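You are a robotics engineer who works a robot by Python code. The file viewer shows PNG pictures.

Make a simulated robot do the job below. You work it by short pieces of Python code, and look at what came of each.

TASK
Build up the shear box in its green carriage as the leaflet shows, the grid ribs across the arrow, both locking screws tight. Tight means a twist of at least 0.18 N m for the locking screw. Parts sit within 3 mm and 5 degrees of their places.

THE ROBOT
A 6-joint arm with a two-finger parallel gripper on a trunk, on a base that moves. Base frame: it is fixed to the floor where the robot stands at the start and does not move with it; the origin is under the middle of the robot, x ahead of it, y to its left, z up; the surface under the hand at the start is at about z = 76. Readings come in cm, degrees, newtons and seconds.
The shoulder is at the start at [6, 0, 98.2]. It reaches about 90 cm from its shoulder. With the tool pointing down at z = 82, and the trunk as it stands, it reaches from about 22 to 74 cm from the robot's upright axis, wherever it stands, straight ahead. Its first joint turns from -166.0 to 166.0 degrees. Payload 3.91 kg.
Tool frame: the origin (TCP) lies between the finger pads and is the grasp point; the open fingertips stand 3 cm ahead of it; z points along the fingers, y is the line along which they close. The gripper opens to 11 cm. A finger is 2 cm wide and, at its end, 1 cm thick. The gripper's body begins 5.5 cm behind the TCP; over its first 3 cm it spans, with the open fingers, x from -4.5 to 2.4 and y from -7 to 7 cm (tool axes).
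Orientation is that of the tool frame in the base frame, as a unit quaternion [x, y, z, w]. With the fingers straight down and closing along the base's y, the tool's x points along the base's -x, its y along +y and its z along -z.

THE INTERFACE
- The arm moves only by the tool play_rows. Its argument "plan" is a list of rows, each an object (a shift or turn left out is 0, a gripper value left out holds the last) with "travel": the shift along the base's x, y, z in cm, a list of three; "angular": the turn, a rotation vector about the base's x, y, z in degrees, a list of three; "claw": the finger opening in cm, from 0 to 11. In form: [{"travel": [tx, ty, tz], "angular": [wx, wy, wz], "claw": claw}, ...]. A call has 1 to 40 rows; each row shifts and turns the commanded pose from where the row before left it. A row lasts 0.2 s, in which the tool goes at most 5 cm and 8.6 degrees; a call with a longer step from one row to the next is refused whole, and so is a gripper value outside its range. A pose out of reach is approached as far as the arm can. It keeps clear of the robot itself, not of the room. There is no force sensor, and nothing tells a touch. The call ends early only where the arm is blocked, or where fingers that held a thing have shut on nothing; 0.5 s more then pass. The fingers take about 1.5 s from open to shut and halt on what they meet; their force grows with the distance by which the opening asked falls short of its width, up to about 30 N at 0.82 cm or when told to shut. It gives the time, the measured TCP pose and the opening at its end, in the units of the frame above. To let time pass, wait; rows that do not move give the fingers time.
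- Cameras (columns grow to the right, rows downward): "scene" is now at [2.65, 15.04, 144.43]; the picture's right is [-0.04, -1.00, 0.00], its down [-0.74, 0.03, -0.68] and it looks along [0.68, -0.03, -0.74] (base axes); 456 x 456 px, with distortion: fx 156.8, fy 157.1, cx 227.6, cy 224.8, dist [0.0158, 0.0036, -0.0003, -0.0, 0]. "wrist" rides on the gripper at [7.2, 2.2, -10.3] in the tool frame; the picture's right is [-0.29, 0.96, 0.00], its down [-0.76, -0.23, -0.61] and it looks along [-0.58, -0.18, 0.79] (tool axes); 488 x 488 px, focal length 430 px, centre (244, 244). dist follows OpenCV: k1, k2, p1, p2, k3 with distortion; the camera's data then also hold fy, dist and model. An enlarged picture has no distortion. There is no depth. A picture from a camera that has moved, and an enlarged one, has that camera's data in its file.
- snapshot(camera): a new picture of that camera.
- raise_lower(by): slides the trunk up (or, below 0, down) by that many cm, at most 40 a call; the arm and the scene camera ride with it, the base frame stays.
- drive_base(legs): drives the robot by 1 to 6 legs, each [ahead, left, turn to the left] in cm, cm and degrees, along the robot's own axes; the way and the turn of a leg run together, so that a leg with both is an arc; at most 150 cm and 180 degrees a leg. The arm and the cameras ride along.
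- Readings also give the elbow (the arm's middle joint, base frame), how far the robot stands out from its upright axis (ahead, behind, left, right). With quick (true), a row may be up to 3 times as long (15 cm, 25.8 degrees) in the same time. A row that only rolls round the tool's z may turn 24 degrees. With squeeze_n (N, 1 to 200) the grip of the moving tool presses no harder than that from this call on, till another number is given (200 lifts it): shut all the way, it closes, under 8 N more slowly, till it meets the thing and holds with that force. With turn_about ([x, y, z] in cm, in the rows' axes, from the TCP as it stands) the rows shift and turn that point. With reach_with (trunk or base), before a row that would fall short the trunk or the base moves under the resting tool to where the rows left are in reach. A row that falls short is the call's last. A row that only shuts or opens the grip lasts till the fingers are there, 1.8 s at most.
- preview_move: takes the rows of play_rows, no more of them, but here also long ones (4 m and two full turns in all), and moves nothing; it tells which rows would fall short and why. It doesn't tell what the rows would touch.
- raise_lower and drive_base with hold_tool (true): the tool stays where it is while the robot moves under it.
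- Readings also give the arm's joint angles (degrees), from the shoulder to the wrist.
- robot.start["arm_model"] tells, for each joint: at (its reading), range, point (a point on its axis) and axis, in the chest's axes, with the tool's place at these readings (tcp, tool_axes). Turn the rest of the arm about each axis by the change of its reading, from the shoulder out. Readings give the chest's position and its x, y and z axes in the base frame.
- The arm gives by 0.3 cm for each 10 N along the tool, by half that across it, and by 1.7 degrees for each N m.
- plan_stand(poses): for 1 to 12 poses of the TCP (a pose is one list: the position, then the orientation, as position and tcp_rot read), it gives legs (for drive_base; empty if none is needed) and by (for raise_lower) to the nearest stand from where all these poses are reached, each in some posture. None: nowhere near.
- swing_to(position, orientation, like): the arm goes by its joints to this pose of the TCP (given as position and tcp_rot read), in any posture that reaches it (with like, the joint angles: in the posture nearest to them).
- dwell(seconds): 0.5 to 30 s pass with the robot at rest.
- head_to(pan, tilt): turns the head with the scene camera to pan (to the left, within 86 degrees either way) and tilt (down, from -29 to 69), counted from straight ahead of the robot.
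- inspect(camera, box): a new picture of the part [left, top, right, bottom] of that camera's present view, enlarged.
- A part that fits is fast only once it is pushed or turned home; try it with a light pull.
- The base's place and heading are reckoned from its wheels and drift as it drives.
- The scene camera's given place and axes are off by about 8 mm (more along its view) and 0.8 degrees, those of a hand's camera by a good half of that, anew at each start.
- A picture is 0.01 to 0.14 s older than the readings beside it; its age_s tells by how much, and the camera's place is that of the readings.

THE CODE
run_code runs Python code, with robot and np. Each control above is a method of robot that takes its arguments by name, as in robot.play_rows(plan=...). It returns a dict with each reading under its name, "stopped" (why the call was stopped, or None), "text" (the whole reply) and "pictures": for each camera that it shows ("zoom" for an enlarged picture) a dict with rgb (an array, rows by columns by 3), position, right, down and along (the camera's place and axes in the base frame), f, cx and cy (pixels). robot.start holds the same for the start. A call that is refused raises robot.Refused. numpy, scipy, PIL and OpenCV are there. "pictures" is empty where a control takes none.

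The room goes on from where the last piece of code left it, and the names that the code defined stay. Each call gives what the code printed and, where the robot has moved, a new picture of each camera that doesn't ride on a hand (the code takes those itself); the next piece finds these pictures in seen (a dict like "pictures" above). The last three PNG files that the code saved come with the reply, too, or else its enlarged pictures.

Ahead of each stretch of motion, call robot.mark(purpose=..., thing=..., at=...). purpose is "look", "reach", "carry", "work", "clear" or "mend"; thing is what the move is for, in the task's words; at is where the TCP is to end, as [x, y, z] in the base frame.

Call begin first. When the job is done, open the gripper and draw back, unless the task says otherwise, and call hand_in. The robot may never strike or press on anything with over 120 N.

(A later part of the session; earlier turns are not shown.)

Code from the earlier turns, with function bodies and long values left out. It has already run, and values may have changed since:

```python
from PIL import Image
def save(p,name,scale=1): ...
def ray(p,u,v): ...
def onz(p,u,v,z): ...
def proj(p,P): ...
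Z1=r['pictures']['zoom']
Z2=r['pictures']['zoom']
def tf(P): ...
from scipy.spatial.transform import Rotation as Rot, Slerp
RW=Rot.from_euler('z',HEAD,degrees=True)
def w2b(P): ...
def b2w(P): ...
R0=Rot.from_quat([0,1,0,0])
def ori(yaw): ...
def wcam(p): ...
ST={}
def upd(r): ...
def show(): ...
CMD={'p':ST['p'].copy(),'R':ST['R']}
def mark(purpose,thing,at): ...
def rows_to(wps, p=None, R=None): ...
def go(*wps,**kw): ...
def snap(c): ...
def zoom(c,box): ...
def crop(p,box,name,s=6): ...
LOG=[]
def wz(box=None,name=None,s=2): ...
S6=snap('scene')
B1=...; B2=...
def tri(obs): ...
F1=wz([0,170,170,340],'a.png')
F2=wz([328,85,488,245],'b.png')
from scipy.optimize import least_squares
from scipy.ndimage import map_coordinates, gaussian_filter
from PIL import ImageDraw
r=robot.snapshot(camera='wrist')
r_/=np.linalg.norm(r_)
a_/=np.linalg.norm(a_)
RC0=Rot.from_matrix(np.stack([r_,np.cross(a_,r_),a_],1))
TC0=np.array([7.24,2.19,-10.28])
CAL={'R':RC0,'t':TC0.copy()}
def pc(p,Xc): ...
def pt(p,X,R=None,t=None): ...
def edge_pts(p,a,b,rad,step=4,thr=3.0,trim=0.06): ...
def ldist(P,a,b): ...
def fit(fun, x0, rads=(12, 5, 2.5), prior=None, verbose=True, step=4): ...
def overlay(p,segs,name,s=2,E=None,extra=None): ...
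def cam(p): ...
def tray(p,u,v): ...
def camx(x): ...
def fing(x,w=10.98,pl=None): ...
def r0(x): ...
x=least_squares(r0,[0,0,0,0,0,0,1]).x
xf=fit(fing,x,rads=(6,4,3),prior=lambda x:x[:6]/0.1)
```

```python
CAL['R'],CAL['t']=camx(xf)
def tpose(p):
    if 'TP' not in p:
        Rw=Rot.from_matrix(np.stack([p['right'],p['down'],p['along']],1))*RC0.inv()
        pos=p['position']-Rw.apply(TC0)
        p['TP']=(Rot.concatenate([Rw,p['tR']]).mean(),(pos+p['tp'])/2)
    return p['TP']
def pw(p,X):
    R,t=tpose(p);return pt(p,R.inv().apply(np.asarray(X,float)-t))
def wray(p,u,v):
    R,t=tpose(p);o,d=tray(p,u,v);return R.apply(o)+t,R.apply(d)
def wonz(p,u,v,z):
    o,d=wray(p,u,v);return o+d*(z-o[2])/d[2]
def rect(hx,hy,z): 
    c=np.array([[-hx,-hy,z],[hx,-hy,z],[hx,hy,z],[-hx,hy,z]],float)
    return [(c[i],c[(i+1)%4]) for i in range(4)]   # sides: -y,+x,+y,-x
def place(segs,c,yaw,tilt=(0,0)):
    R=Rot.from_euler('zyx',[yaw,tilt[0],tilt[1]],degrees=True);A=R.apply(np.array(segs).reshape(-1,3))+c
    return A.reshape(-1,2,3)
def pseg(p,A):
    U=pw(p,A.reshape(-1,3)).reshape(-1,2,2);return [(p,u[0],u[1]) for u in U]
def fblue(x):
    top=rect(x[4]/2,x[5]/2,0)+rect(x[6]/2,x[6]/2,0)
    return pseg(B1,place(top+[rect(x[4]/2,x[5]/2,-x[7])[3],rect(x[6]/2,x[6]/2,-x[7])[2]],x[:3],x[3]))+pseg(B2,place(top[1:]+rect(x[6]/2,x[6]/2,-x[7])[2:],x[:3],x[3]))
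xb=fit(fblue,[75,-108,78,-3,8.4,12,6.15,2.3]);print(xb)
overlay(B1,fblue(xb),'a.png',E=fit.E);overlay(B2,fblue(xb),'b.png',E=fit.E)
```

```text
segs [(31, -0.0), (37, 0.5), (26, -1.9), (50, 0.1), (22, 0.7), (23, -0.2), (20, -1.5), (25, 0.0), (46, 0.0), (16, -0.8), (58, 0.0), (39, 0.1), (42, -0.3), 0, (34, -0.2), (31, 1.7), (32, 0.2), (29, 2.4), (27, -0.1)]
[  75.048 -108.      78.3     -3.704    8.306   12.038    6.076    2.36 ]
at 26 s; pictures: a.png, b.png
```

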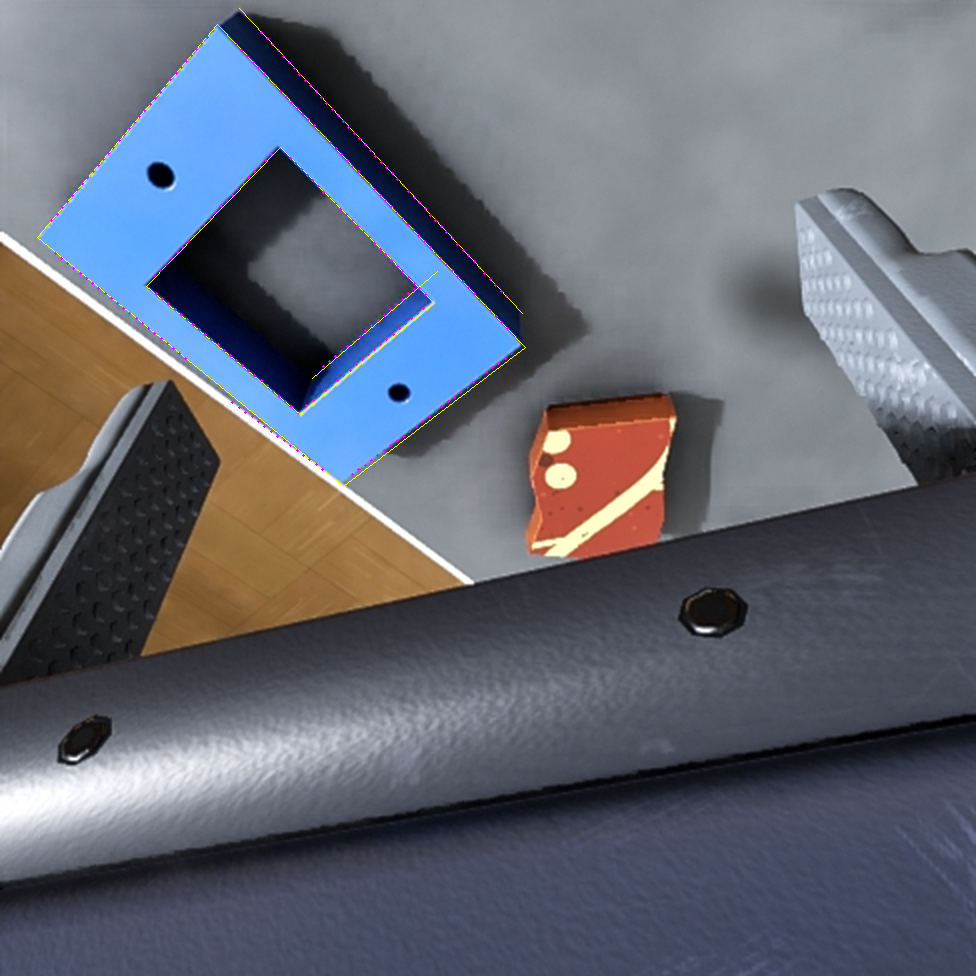

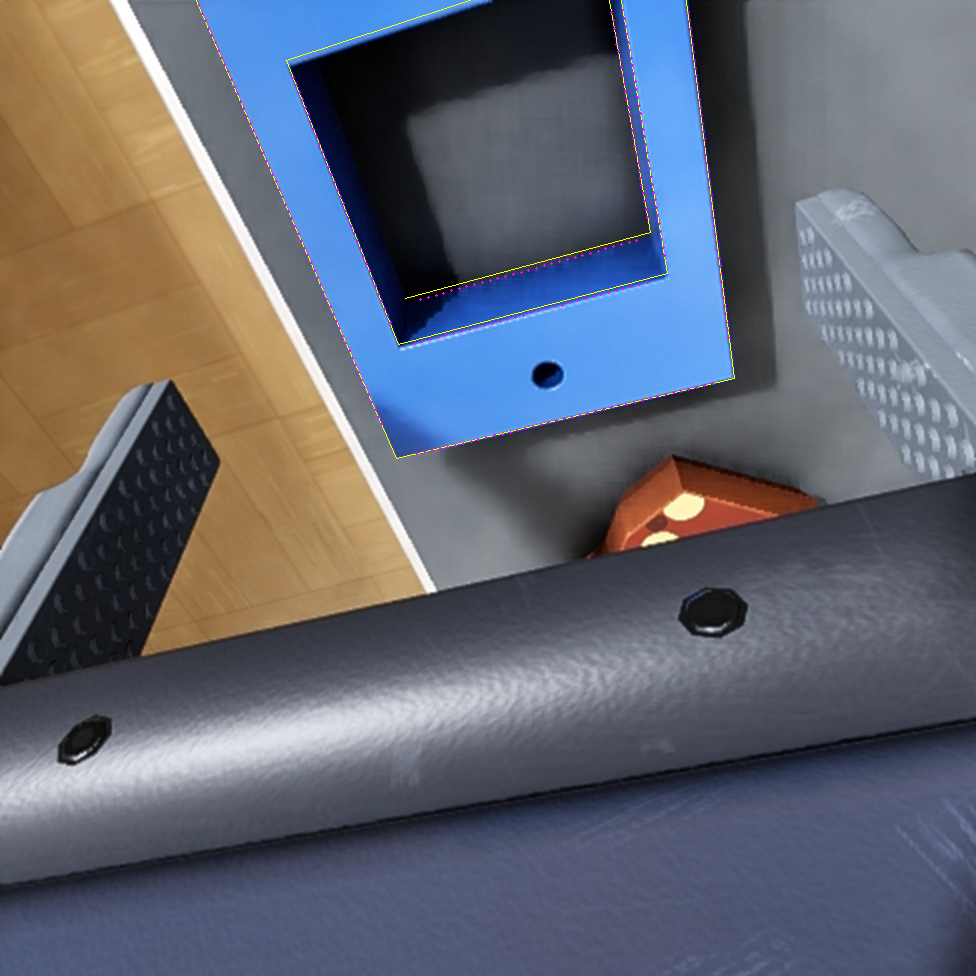

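```python
def cropg(p,box,name,s=8,g=0.6):
    a=np.asarray(p['rgb']).astype(float)/255;im=Image.fromarray((a**g*255).astype(np.uint8)).crop(box);im=im.resize((im.width*s,im.height*s),Image.BICUBIC);im.save(name)
cropg(Z2,(25,165,225,315),'a.png',5)
cropg(Z1,(100,135,215,220),'b.png',8)
```

```text
at 26 s; pictures: a.png, b.png
```

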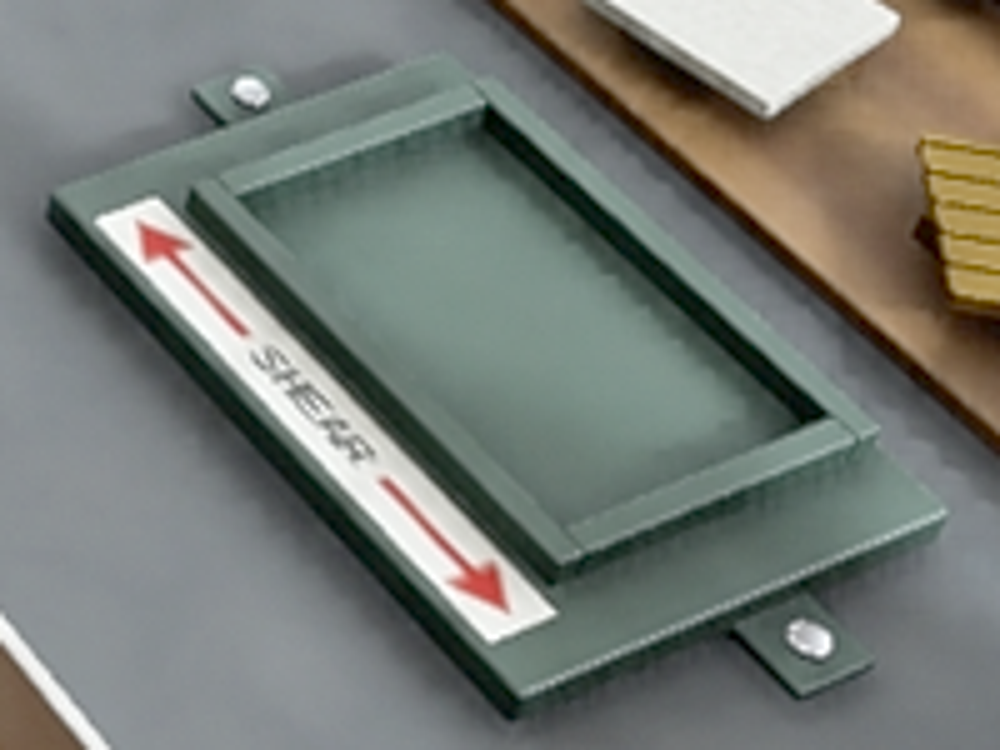

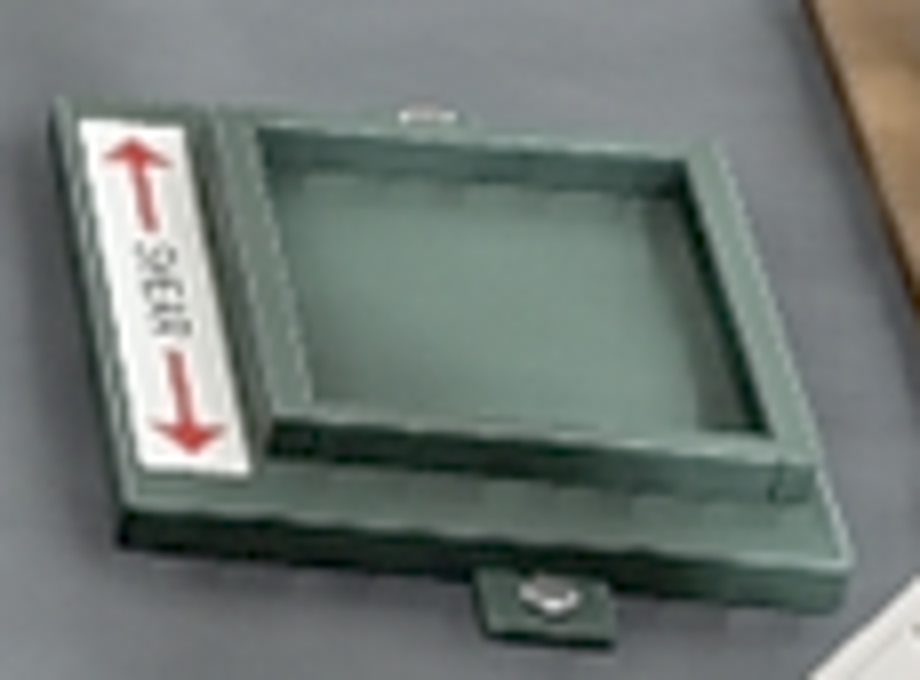

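```python
for p,o,s,a,b in [(Z2,(25,165),5,(562,560),(556,584)),(Z2,(25,165),5,(188,186),(188,211)),(Z1,(100,135),8,(272,415),(268,451)),(Z1,(100,135),8,(122,508),(118,545))]:
    P=onz(p,o[0]+a[0]/s,o[1]+a[1]/s,78);d=(proj(p,P-[0,0,1])-proj(p,P))*s;print(d,(np.array(b)-a)@d/(d@d))
```

```text
[-10.969  27.026] 0.8397960094488851
[-7.436 26.677] 0.8695661665518036
[-12.093  45.368] 0.7628150998555536
[-11.678  45.906] 0.777818600483469
at 26 s; pictures: none, as the robot has not moved
```

```python
def sync(p):
    R,t=tpose(p);CMD['p']=t.copy();CMD['R']=R
sync(B2)
mark('reach','blue lower half',[75.05,-107.98,80.1])
go(dict(p=[75.05,-107.98,82.3],yaw=86.3,v=2),dict(p=[75.05,-107.98,80.1],v=1.5,claw=9.8),dict(claw=0))
B3=wz(None,'a.png')
```

```text
t 28.3 p [  75.05 -108.14   79.93] yaw,ry,rx [86.37 -0.14 -0.21] w 8.37 stopped None J [11.2, 75.4, 0.0, 26.1, -0.2, 78.1, -97.4]
at 28 s; pictures: scene, a.png
```

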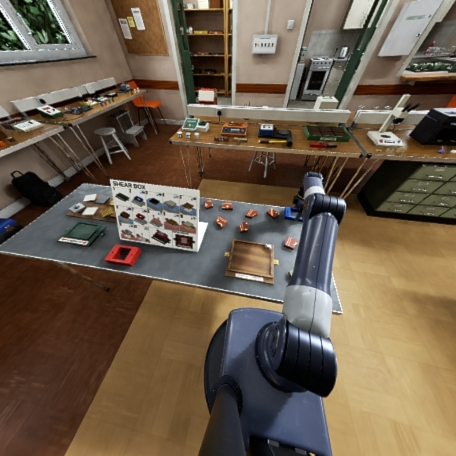

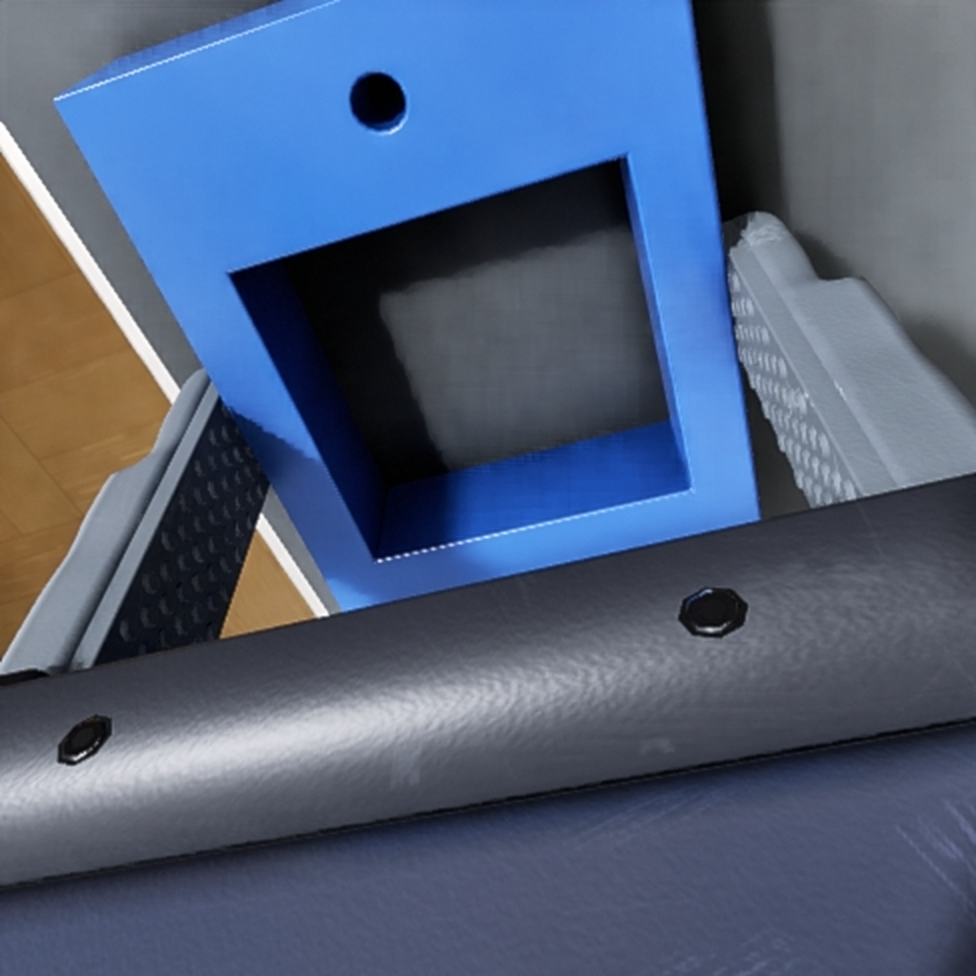

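```python
def hseg(p,A):
    U=pt(p,R0.inv().apply(A.reshape(-1,3))).reshape(-1,2,2);return [(p,u[0],u[1]) for u in U]
def part(s,a,b): return (s[0]+(s[1]-s[0])*a,s[0]+(s[1]-s[0])*b)
def fhalf_hand(p):
    def f(x):
        o=rect(4.2,x[6]/2,0);i=rect(x[7]/2,x[8]/2,0);ib=rect(x[7]/2,x[8]/2,-x[9])
        return hseg(p,place([o[0],part(o[1],0,.8),part(o[3],.2,1)]+i+[ib[2],part(ib[3],0,.7)],x[:3],x[3],x[4:6]))
    return f
xh=fit(fhalf_hand(B3),[0,0,-1.7,-90,0,0,12,6.1,6.1,2.35]);print(xh)
mark('carry','blue lower half',[34,-93,90])
go(dict(p=[74.8,-107.9,83],v=1.5),dict(p=[71,-106.5,88],v=3),dict(p=[38,-94.3,90],yaw=90,v=4),dict(p=[34,-93,90],v=2))
B4=wz(None,'a.png')
xh2=fit(fhalf_hand(B4),xh);print(xh2);overlay(B4,fhalf_hand(B4)(xh2),'a.png',E=fit.E)
```

```text
segs [(30, 0.0), (61, -0.0), (56, -0.0), (46, 0.0), (36, -0.0), (36, -0.0), (23, 0.1), (33, 0.0), (23, -0.1)]
[  0.258  -0.037  -1.889 -90.355   0.128  -0.165  12.004   6.146   6.138   2.273]
t 32.7 p [ 33.87 -93.09  89.85] yaw,ry,rx [90.21  0.1  -0.2 ] w 8.37 stopped None J [-5.3, 6.9, 0.0, 124.1, -0.2, 49.1, -84.7]
segs [(32, -0.0), (61, -0.1), (58, 0.1), (46, -0.0), (36, 0.1), (36, 0.0), (18, -1.6), (33, 0.0), (23, -0.0)]
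[  0.271  -0.049  -1.916 -90.496   0.472  -0.212  11.937   6.172   6.182   2.228]
at 33 s; pictures: scene, a.png
```

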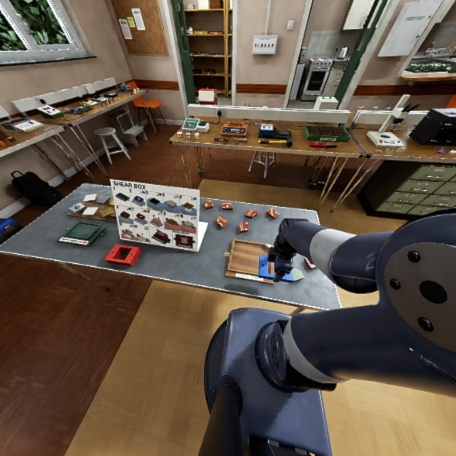

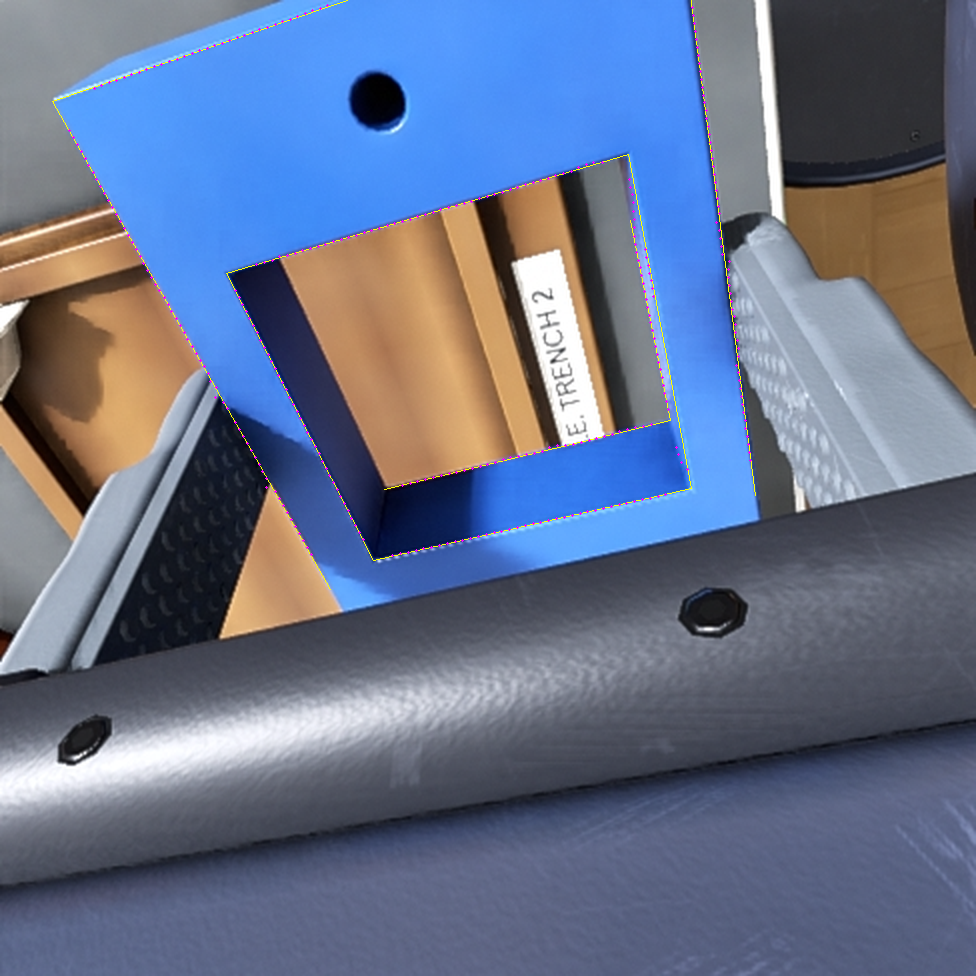

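```python
mark('carry','blue lower half',[33,9,90])
r=robot.drive_base(legs=[[-0.7,102,0]]);upd(r);show();print(r['robot x, y, heading'],b2w(list(r['robot x, y, heading'][:2])+[0]))
B5=wz(None,'a.png');sync(B5)
Z7=zoom('scene',[220,190,320,290]);save(Z7,'b.png',2)
```

```text
t 35.5 p [ 33.81 -80.3   90.07] yaw,ry,rx [90.21 -0.05 -0.15] w 0.01 stopped stopped in leg 1: the held thing left the tool; the commanded pose is now the measured one J [-5.2, 6.7, 0.0, 123.9, -0.1, 49.4, -84.7]
[23.11, 69.09, -35.5] [  2.892 -83.11    0.   ]
at 36 s; pictures: scene, a.png, b.png
```

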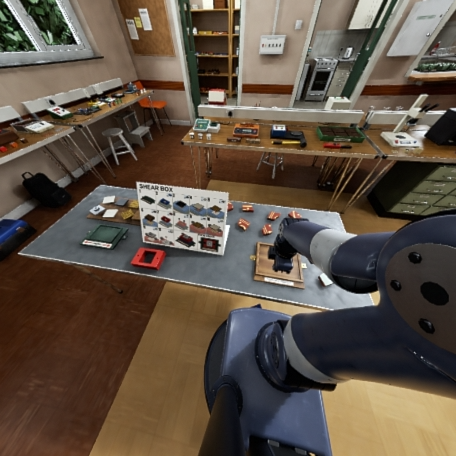

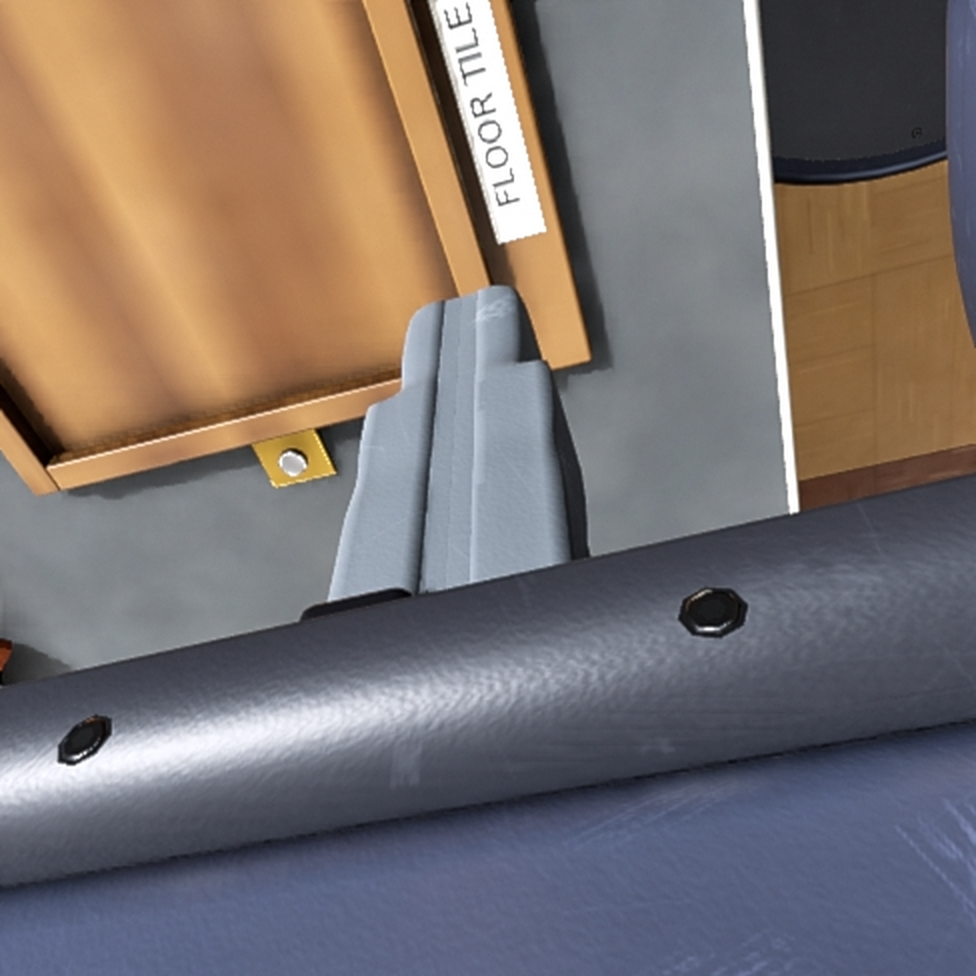

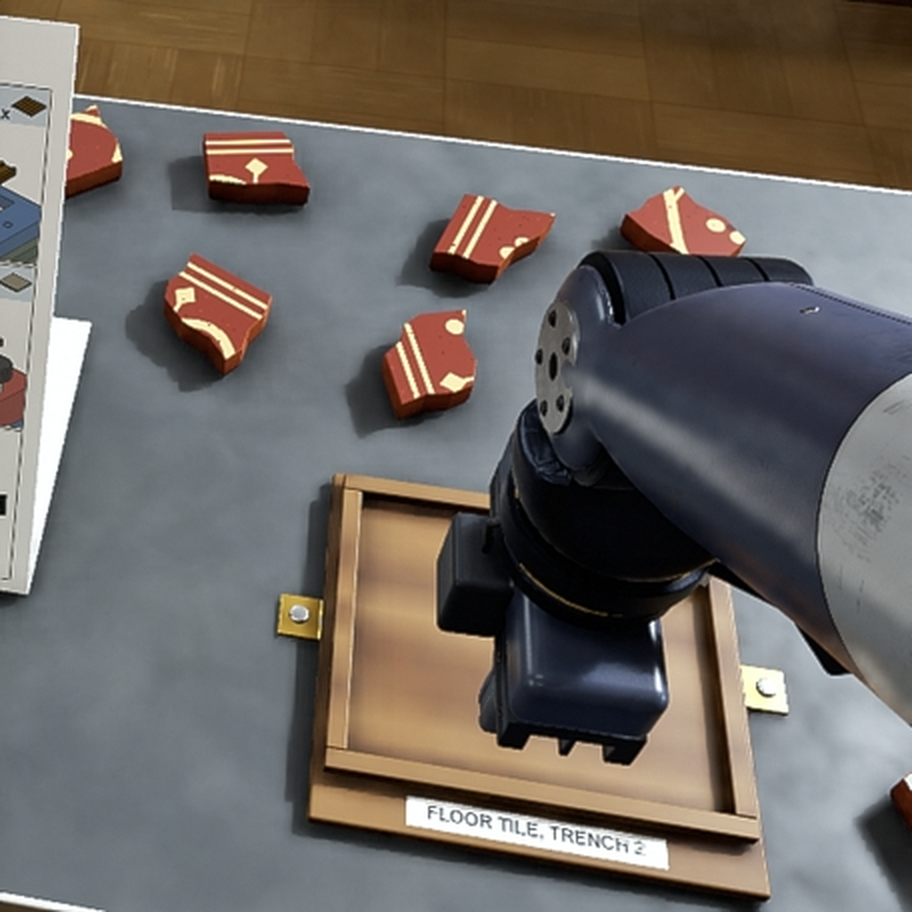

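```python
print(r['text'])
S7=snap('scene');save(S7,'a.png',2)
Z=zoom('scene',[290,220,400,330]);save(Z,'b.png',2)
Z=zoom('scene',[170,270,350,450]);save(Z,'c.png',2)
```

```text
t: 35.5
position: [49.86, 53.33, 90.07]
tcp_rot: [-0.458, 0.889, -0.001, -0.001]
width: 0.01
joint angles: [-5.2, 6.7, 0.0, 123.9, -0.1, 49.4, -84.7]
elbow: [29.16, 65.14, 134.67]
trunk travel left (down, up): [-42.2, 16.8]
robot x, y, heading: [23.11, 69.09, -35.5]
stands out: [36.3, 29.6, 29.6, 29.6]
chest position: [23.52, 69.34, 98.25]
chest axes: [[0.8141, -0.5808, -0.0002], [0.5808, 0.8141, -0.0005], [0.0004, 0.0003, 1.0]]
head pan, tilt: [10.0, 49.9]
stopped in leg 1: the held thing left the tool; the commanded pose is now the measured one
at 36 s; pictures: a.png, b.png, c.png
```

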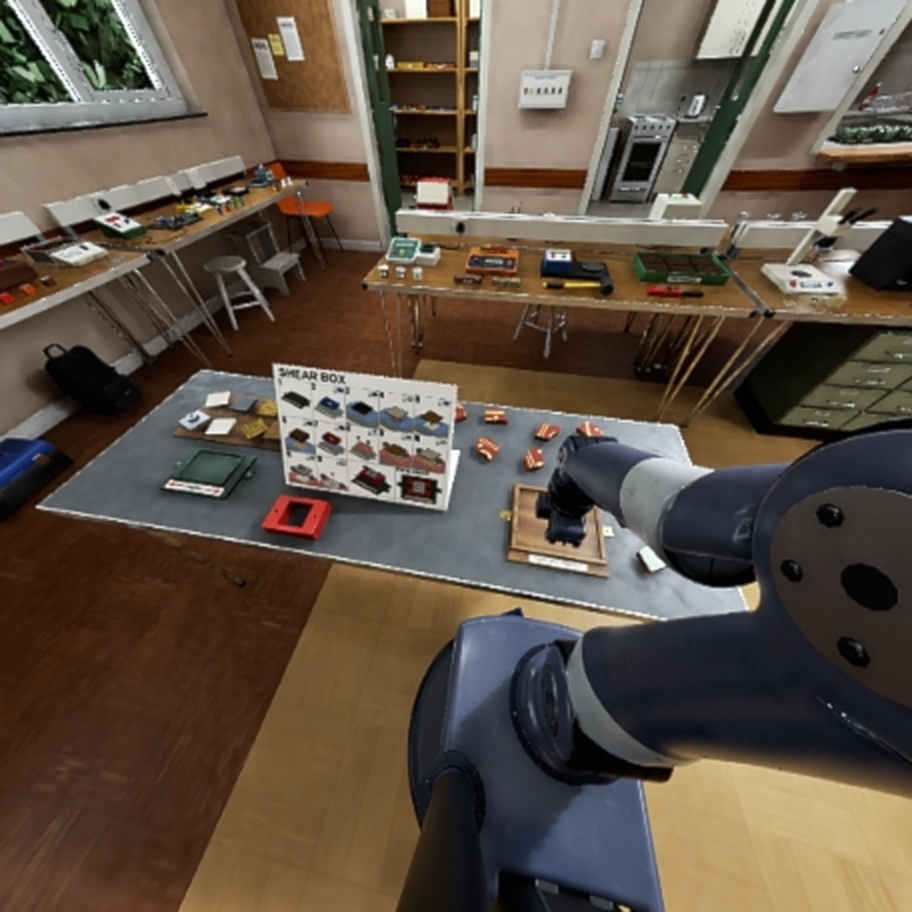

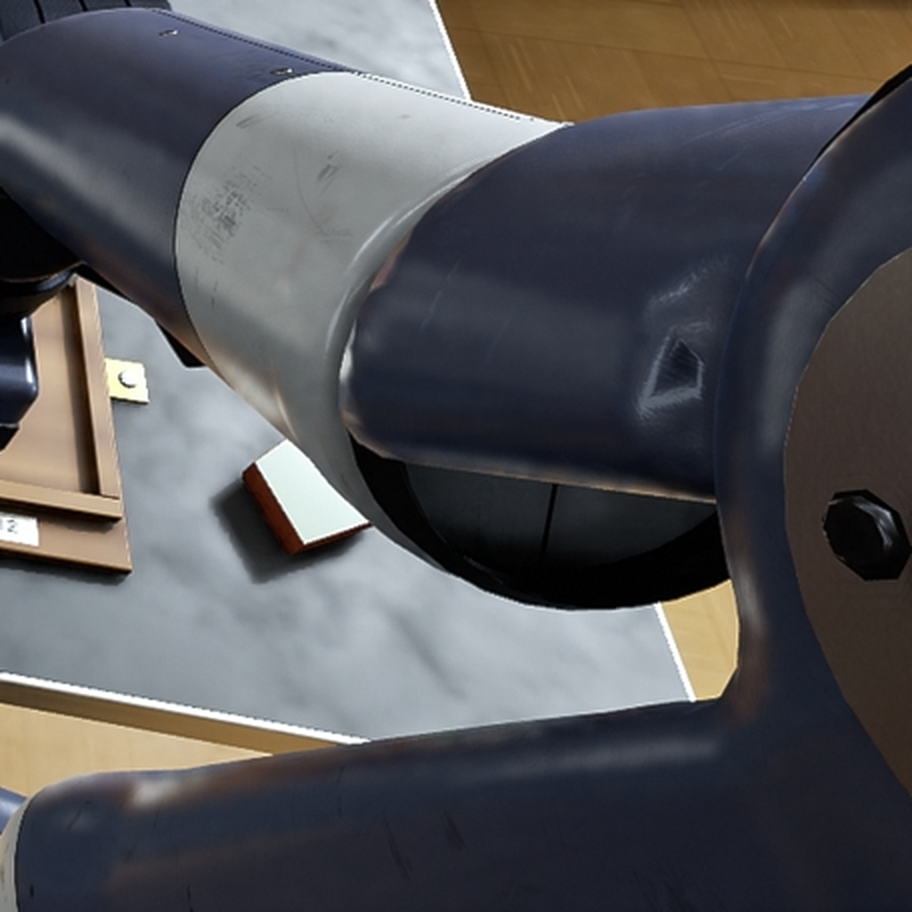

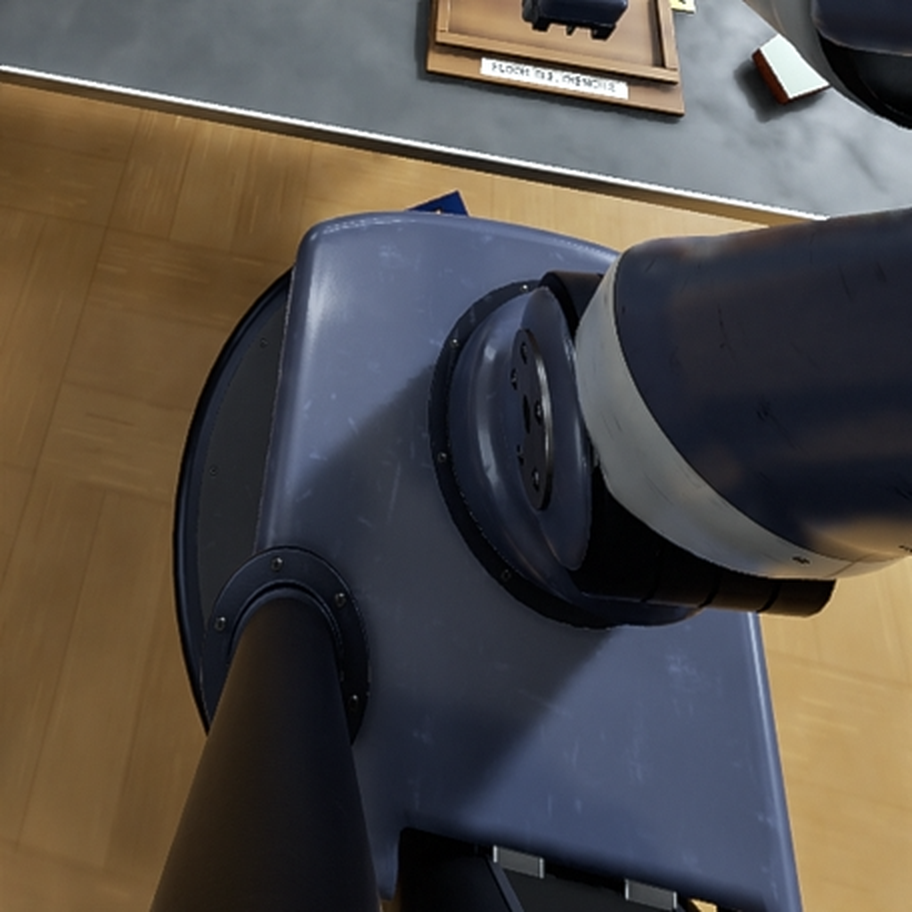

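```python
Zg=zoom('scene',[290,220,400,330])
W0=wcam(dict(position=np.array([23.37,27.64,110.71]),right=np.array([0.2901,0.957,-0.0011]),down=np.array([0.7595,-0.2296,0.6086]),along=np.array([0.5822,-0.1774,-0.7934]),f=430.,cx=244.,cy=244.))
W0['tp']=b2w(robot.start['position']);W0['tR']=RW.inv()*Rot.from_quat(robot.start['tcp_rot'])
G0=np.array([wonz(W0,u/2,v/2,77.8) for u,v in [(605,195),(735,180),(722,285),(648,308),(597,268)]]);print(G0)
def sides(P): 
    D=np.roll(P,-1,0)-P;return np.stack([np.linalg.norm(D[:,:2],axis=1),np.degrees(np.arctan2(D[:,1],D[:,0]))],1)
print(sides(G0))
print('screw0',wonz(W0,763/2,391/2,76.4),'now',onz(Zg,128/2,379/2,76.4))
print('frame corner0',wonz(W0,932/2,182/2,76.6),'now',onz(Zg,131/2,569/2,76.6))
G1=np.array([onz(Zg,u/2,v/2,77.8) for u,v in [(288,440),(255,462),(303,545),(368,520)]]);print(G1,sides(G1))
Zb=zoom('scene',[235,285,285,335]);save(Zb,'a.png',2)
for z in (0,2.3,8,25): print(onz(S7,260.5,307.5,z))
crop(S6,(260,225,345,310),'b.png',10)
```

```text
[[  36.868 -108.457   77.8  ]
 [  34.737 -103.996   77.8  ]
 [  38.721 -102.408   77.8  ]
 [  40.646 -104.847   77.8  ]
 [  39.706 -107.572   77.8  ]]
[[   4.944  115.528]
 [   4.288   21.73 ]
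 [   3.107  -51.719]
 [   2.882 -109.025]
 [   2.973 -162.676]]
screw0 [ 43.298 -97.47   76.4  ] now [ 43.501 -94.838  76.4  ]
frame corner0 [ 32.548 -96.142  76.6  ] now [ 32.791 -93.572  76.6  ]
[[  40.63  -102.051   77.8  ]
 [  39.076 -100.121   77.8  ]
 [  35.034 -101.66    77.8  ]
 [  36.927 -105.151   77.8  ]] [[   2.478  128.836]
 [   4.325 -159.153]
 [   3.971  -61.526]
 [   4.829   39.932]]
[ 41.397 -87.162   0.   ]
[ 40.821 -86.822   2.3  ]
[ 39.394 -85.98    8.   ]
[ 35.137 -83.468  25.   ]
at 36 s; pictures: a.png, b.png
```

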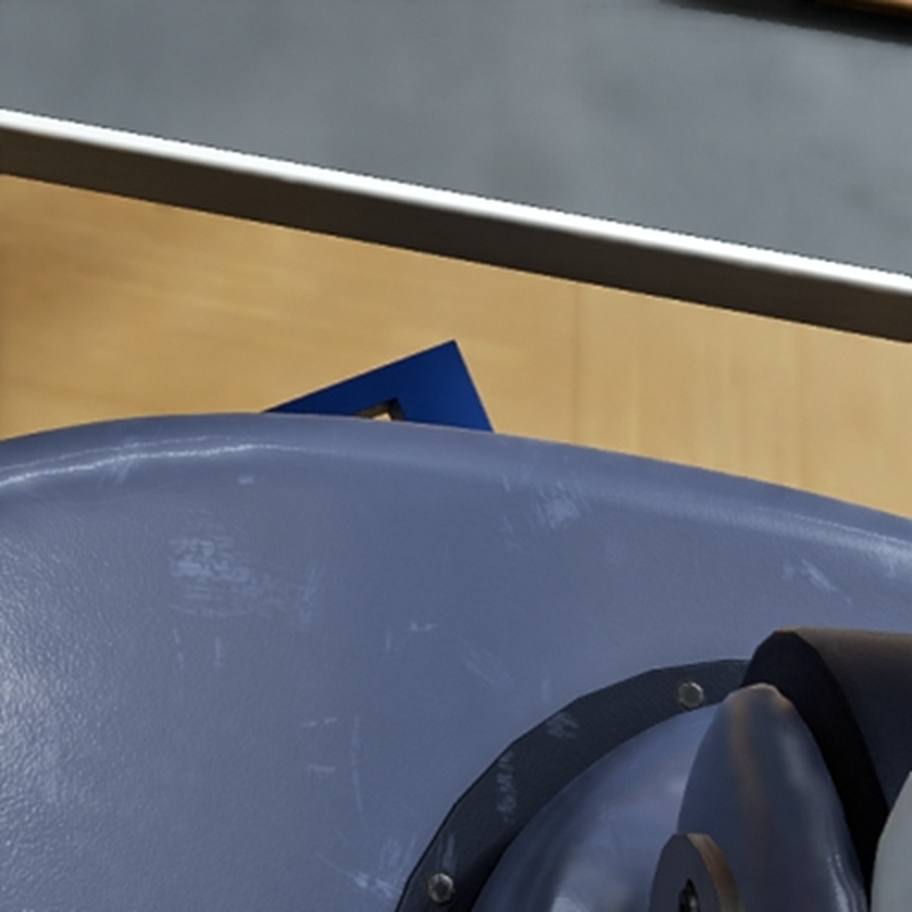

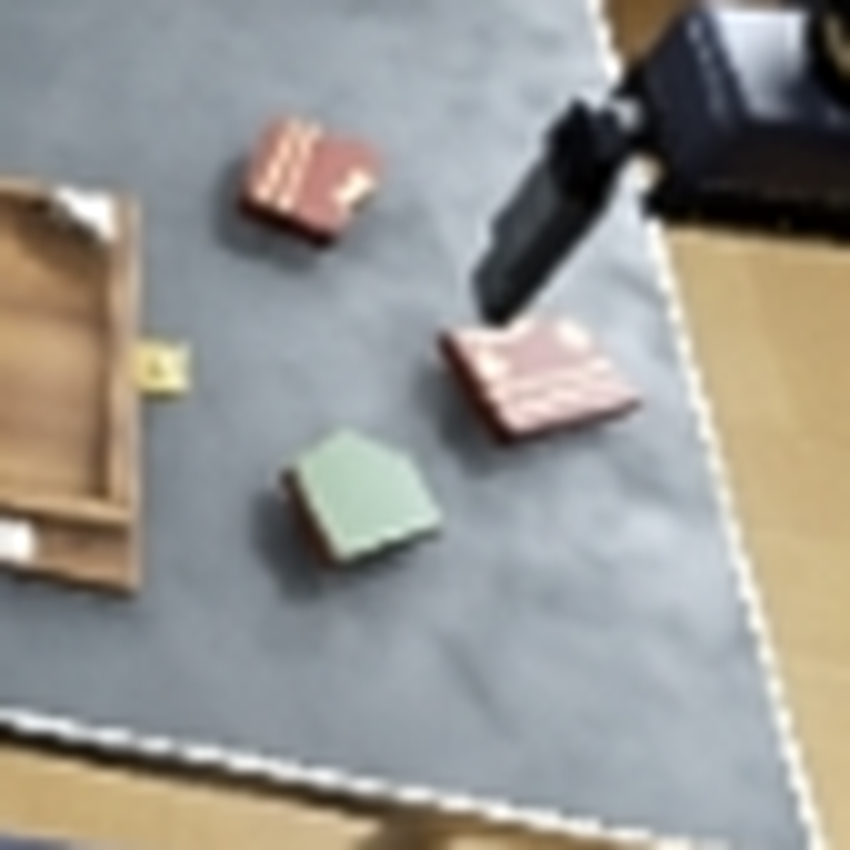

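```python
for z in (2.3,25):
    a,b=onz(Zb,455/2,341/2,z),onz(Zb,398/2,399/2,z);print(z,a,np.linalg.norm(a-b))
mark('mend','blue lower half',[4,-80.3,90])
r=robot.drive_base(legs=[[-30,0,0]]);upd(r);show();print(r['robot x, y, heading'],b2w(list(r['robot x, y, heading'][:2])+[0]))
S8=snap('scene');u=proj(S8,[35,-83,2]);print(u)
Z8=zoom('scene',[u[0]-38,u[1]-38,u[0]+38,u[1]+38]);save(Z8,'a.png',2)
```

```text
2.3 [ 43.725 -86.245   2.3  ] 3.7453217375309396
25 [ 37.576 -82.983  25.   ] 3.1456264321634317
t 37.7 p [  3.59 -80.4   89.97] yaw,ry,rx [90.47 -0.05 -0.15] w 0.01 stopped None J [-5.2, 6.7, 0.0, 123.9, -0.1, 49.3, -84.7]
[-1.15, 86.85, -35.1] [-27.173 -82.844   0.   ]
[257.364 277.591]
at 38 s; pictures: scene, a.png
```

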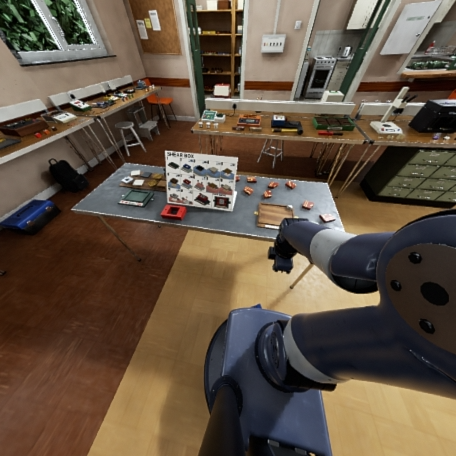

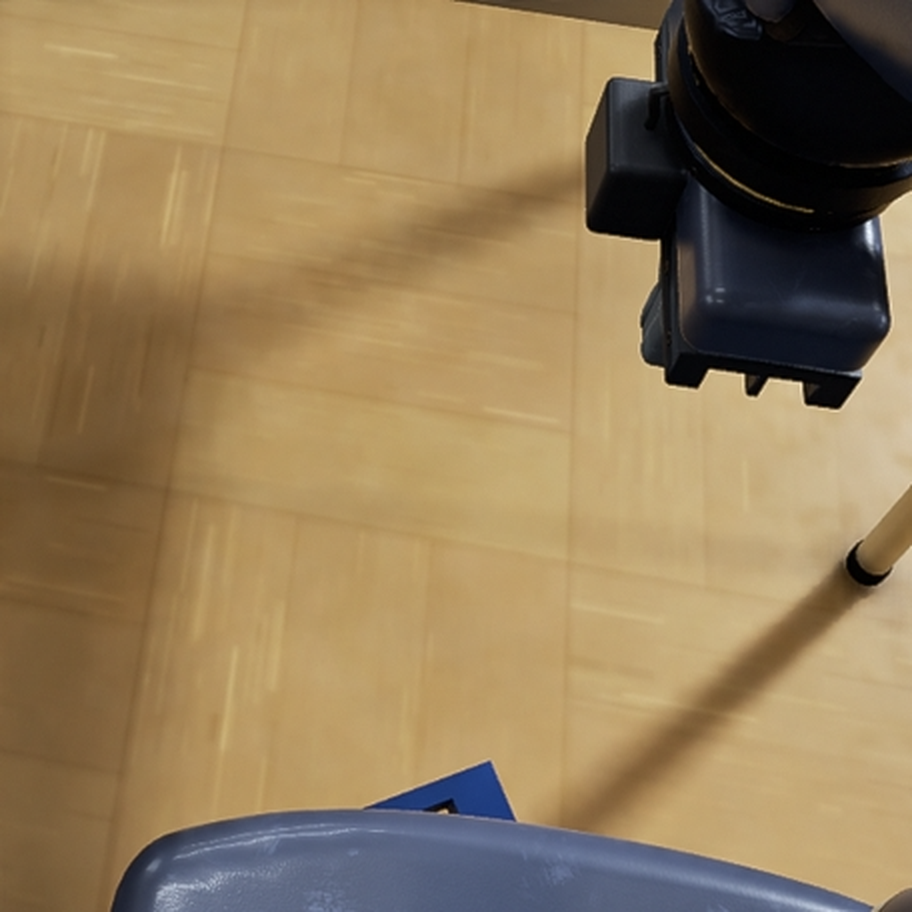

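```python
RB=b2w(list(r['robot x, y, heading'][:2])+[0])
CMD['p']=ST['p'].copy();CMD['R']=ST['R']
tgt=RB+[38,0,72]
wp=dict(p=tgt,R=Rot.from_euler('x',-24,degrees=True)*ori(90),claw=11)
t=robot.preview_move(plan=rows_to([wp])[0])['text'];print(t)
if t.startswith('every'):
    mark('mend','blue lower half',tgt)
    go(wp)
    M1=wz(None,'a.png')
```

```text
every row is in reach
t 39.2 p [ 10.94 -82.94  71.89] yaw,ry,rx [ 89.79   0.08 -23.84] w 10.28 stopped None J [-14.0, 50.3, 0.0, 112.7, -47.0, 32.2, -31.9]
at 39 s; pictures: scene, a.png
```

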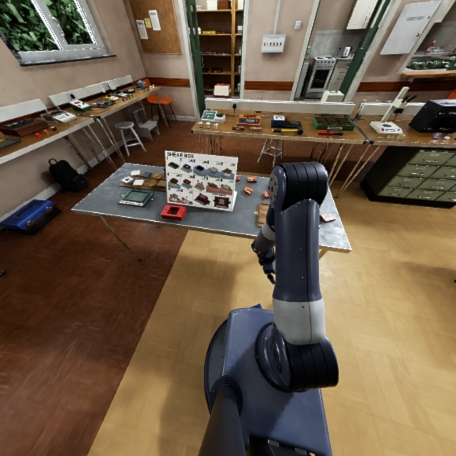

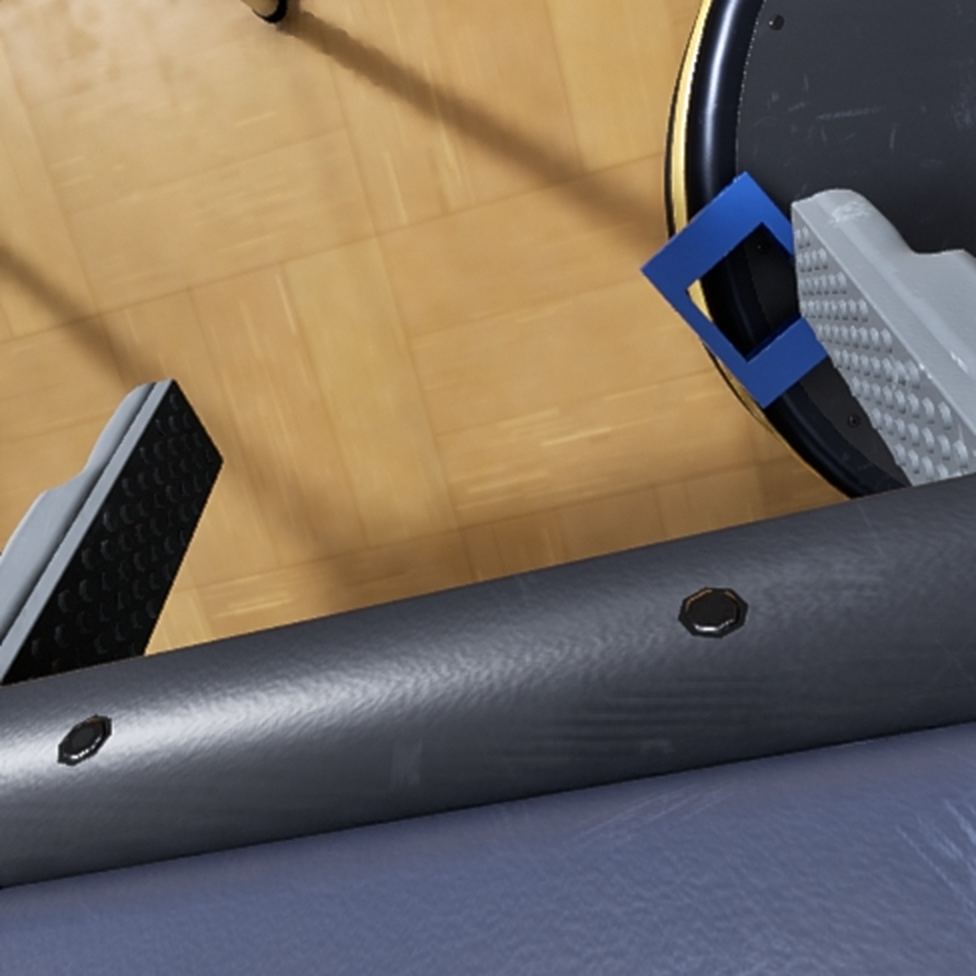

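```python
M2=wz([305,75,445,215],'a.png')
for z in (24,26,28):
    P=np.array([wonz(M1,u/2,v/2,z) for u,v in [(746,172),(640,269),(763,408)]]);print(P-RB,sides(P)[:2])
cropg(M2,(0,0,488,488),'a.png',2,0.6)
```

```text
[[25.138 -4.86  24.   ]
 [32.985 -0.772 24.   ]
 [27.061 10.462 24.   ]] [[  8.847  27.515]
 [ 12.701 117.802]]
[[25.49  -4.77  26.   ]
 [33.076 -0.819 26.   ]
 [27.349 10.043 26.   ]] [[  8.554  27.515]
 [ 12.279 117.802]]
[[25.842 -4.681 28.   ]
 [33.168 -0.865 28.   ]
 [27.637  9.623 28.   ]] [[  8.26   27.515]
 [ 11.857 117.802]]
at 39 s; pictures: a.png
```

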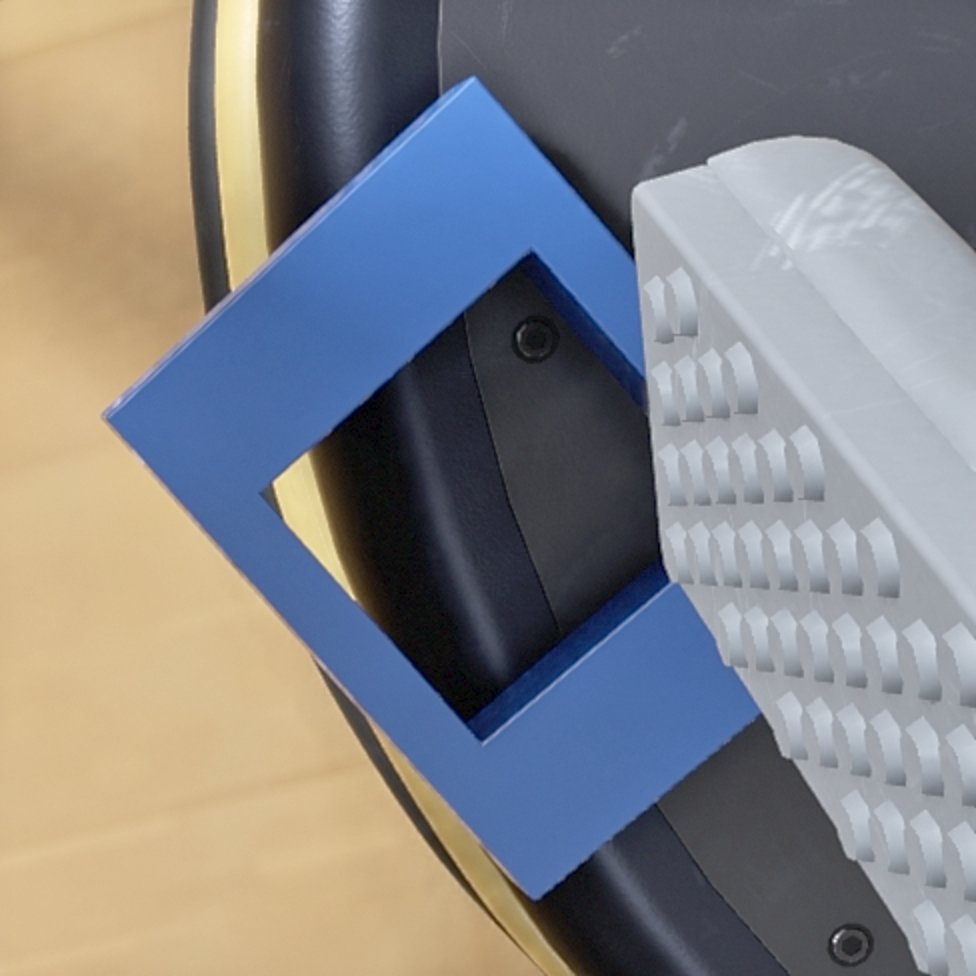

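```python
def fM(x):
    o=rect(4.2,6,0);i=rect(3.08,3.08,0)
    return pseg(M2,place([o[0],o[1],part(o[2],0,.65),part(o[3],.65,1),i[0],i[1],part(i[2],0,.8),part(i[3],.55,1)],x[:3],x[3],x[4:6]))
xm=fit(fM,list(RB+[26.6,2.55,27.05])+[27.6,0,0],prior=lambda x:x[4:6]/0.3);print(xm,xm[:3]-RB)
print(ST['r']['text'])
C=xm[:3]-[0,0,1.15];YB=xm[3]
def prev(*wps):
    wps=[dict(w,v=w.get('v',100),w=w.get('w',200)) for w in wps]
    return robot.preview_move(plan=rows_to(wps)[0])['text']
# straight down
print(prev(dict(p=C+[4,0,12],yaw=YB+90),dict(p=C+[0,0,6]),dict(p=C+[0,0,2.8])))
for yaw in (YB+90,YB-90):
  for lean in (0,30,45,60,75,90,-45,-60,-90):
    R=Rot.from_rotvec(np.radians(lean)*np.array([np.cos(np.radians(YB)),np.sin(np.radians(YB)),0]))*ori(yaw)
    z=R.apply([0,0,1]);P=C-2.2*z+[0,0,0.3]
    print(round(yaw),lean,z,robot.plan_stand(poses=[list(w2b(P))+list((RW*R).as_quat())])['text'].replace('\n',' '))
```

```text
segs [(20, 0.3), (71, 0.3), (35, 0.1), (27, 0.1), (41, -0.3), (36, -0.6), (32, -0.4), (18, 0.0)]
[ -0.551 -80.306  27.372  27.94   -0.005  -0.131] [26.623  2.538 27.372]
t: 39.2
position: [29.75, 64.53, 71.89]
tcp_rot: [-0.445, 0.872, -0.094, -0.184]
width: 10.28
joint angles: [-14.0, 50.3, 0.0, 112.7, -47.0, 32.2, -31.9]
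elbow: [28.08, 74.01, 123.62]
joints allow a turn about the tool's z of: [200.0, -140.0]
trunk travel left (down, up): [-42.2, 16.8]
robot x, y, heading: [-1.15, 86.85, -35.1]
stands out: [44.8, 29.6, 29.6, 29.6]
chest position: [-1.09, 86.73, 98.21]
chest axes: [[0.8172, -0.5764, -0.0008], [0.5764, 0.8172, -0.0007], [0.001, 0.0001, 1.0]]
head pan, tilt: [10.0, 49.9]
would fall short: row 1, 2, 3 (row 1: joint 4 at its end (1 is at the shoulder); short by 2.5 cm and 4.0 degrees; the last pose is in reach with the trunk moved by -5.0 cm; with reach_with the robot looks for a place from which the rows are in reach)
118 0 [ 0.  0. -1.] legs: [[-15.0, 0.0, 0.0]] by: -10.0
118 30 [-0.234  0.442 -0.866] legs: [[-7.5, -15.0, 0.0]] by: -10.0
118 45 [-0.331  0.625 -0.707] legs: [[-7.5, -15.0, 0.0]] by: -20.0
118 60 [-0.406  0.765 -0.5  ] legs: [[-7.5, -15.0, 0.0]] by: -20.0
118 75 [-0.453  0.853 -0.259] legs: [[-7.5, -15.0, 0.0]] by: -30.0
118 90 [-0.469  0.883 -0.   ] legs: [[-7.5, -15.0, 0.0]] by: -40.0
118 -45 [ 0.331 -0.625 -0.707] legs: [[-15.0, 7.5, 0.0]] by: -10.0
118 -60 [ 0.406 -0.765 -0.5  ] legs: [[-15.0, 0.0, 0.0]] by: -20.0
118 -90 [ 0.469 -0.883 -0.   ] legs: [[-15.0, 0.0, 0.0]] by: -30.0
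-62 0 [ 0.  0. -1.] legs: [[-15.0, 0.0, 0.0]] by: -10.0
-62 30 [-0.234  0.442 -0.866] legs: [[-7.5, -15.0, 0.0]] by: -10.0
-62 45 [-0.331  0.625 -0.707] legs: [[-7.5, -15.0, 0.0]] by: -20.0
-62 60 [-0.406  0.765 -0.5  ] legs: [[-7.5, -15.0, 0.0]] by: -20.0
-62 75 [-0.453  0.853 -0.259] legs: [[-7.5, -15.0, 0.0]] by: -30.0
-62 90 [-0.469  0.883  0.   ] legs: [[-7.5, -15.0, 0.0]] by: -40.0
-62 -45 [ 0.331 -0.625 -0.707] legs: [[-7.5, 15.0, 0.0]] by: -10.0
-62 -60 [ 0.406 -0.765 -0.5  ] legs: [[-15.0, 0.0, 0.0]] by: -20.0
-62 -90 [ 0.469 -0.883  0.   ] legs: [[-15.0, 0.0, 0.0]] by: -30.0
at 39 s; pictures: scene
```

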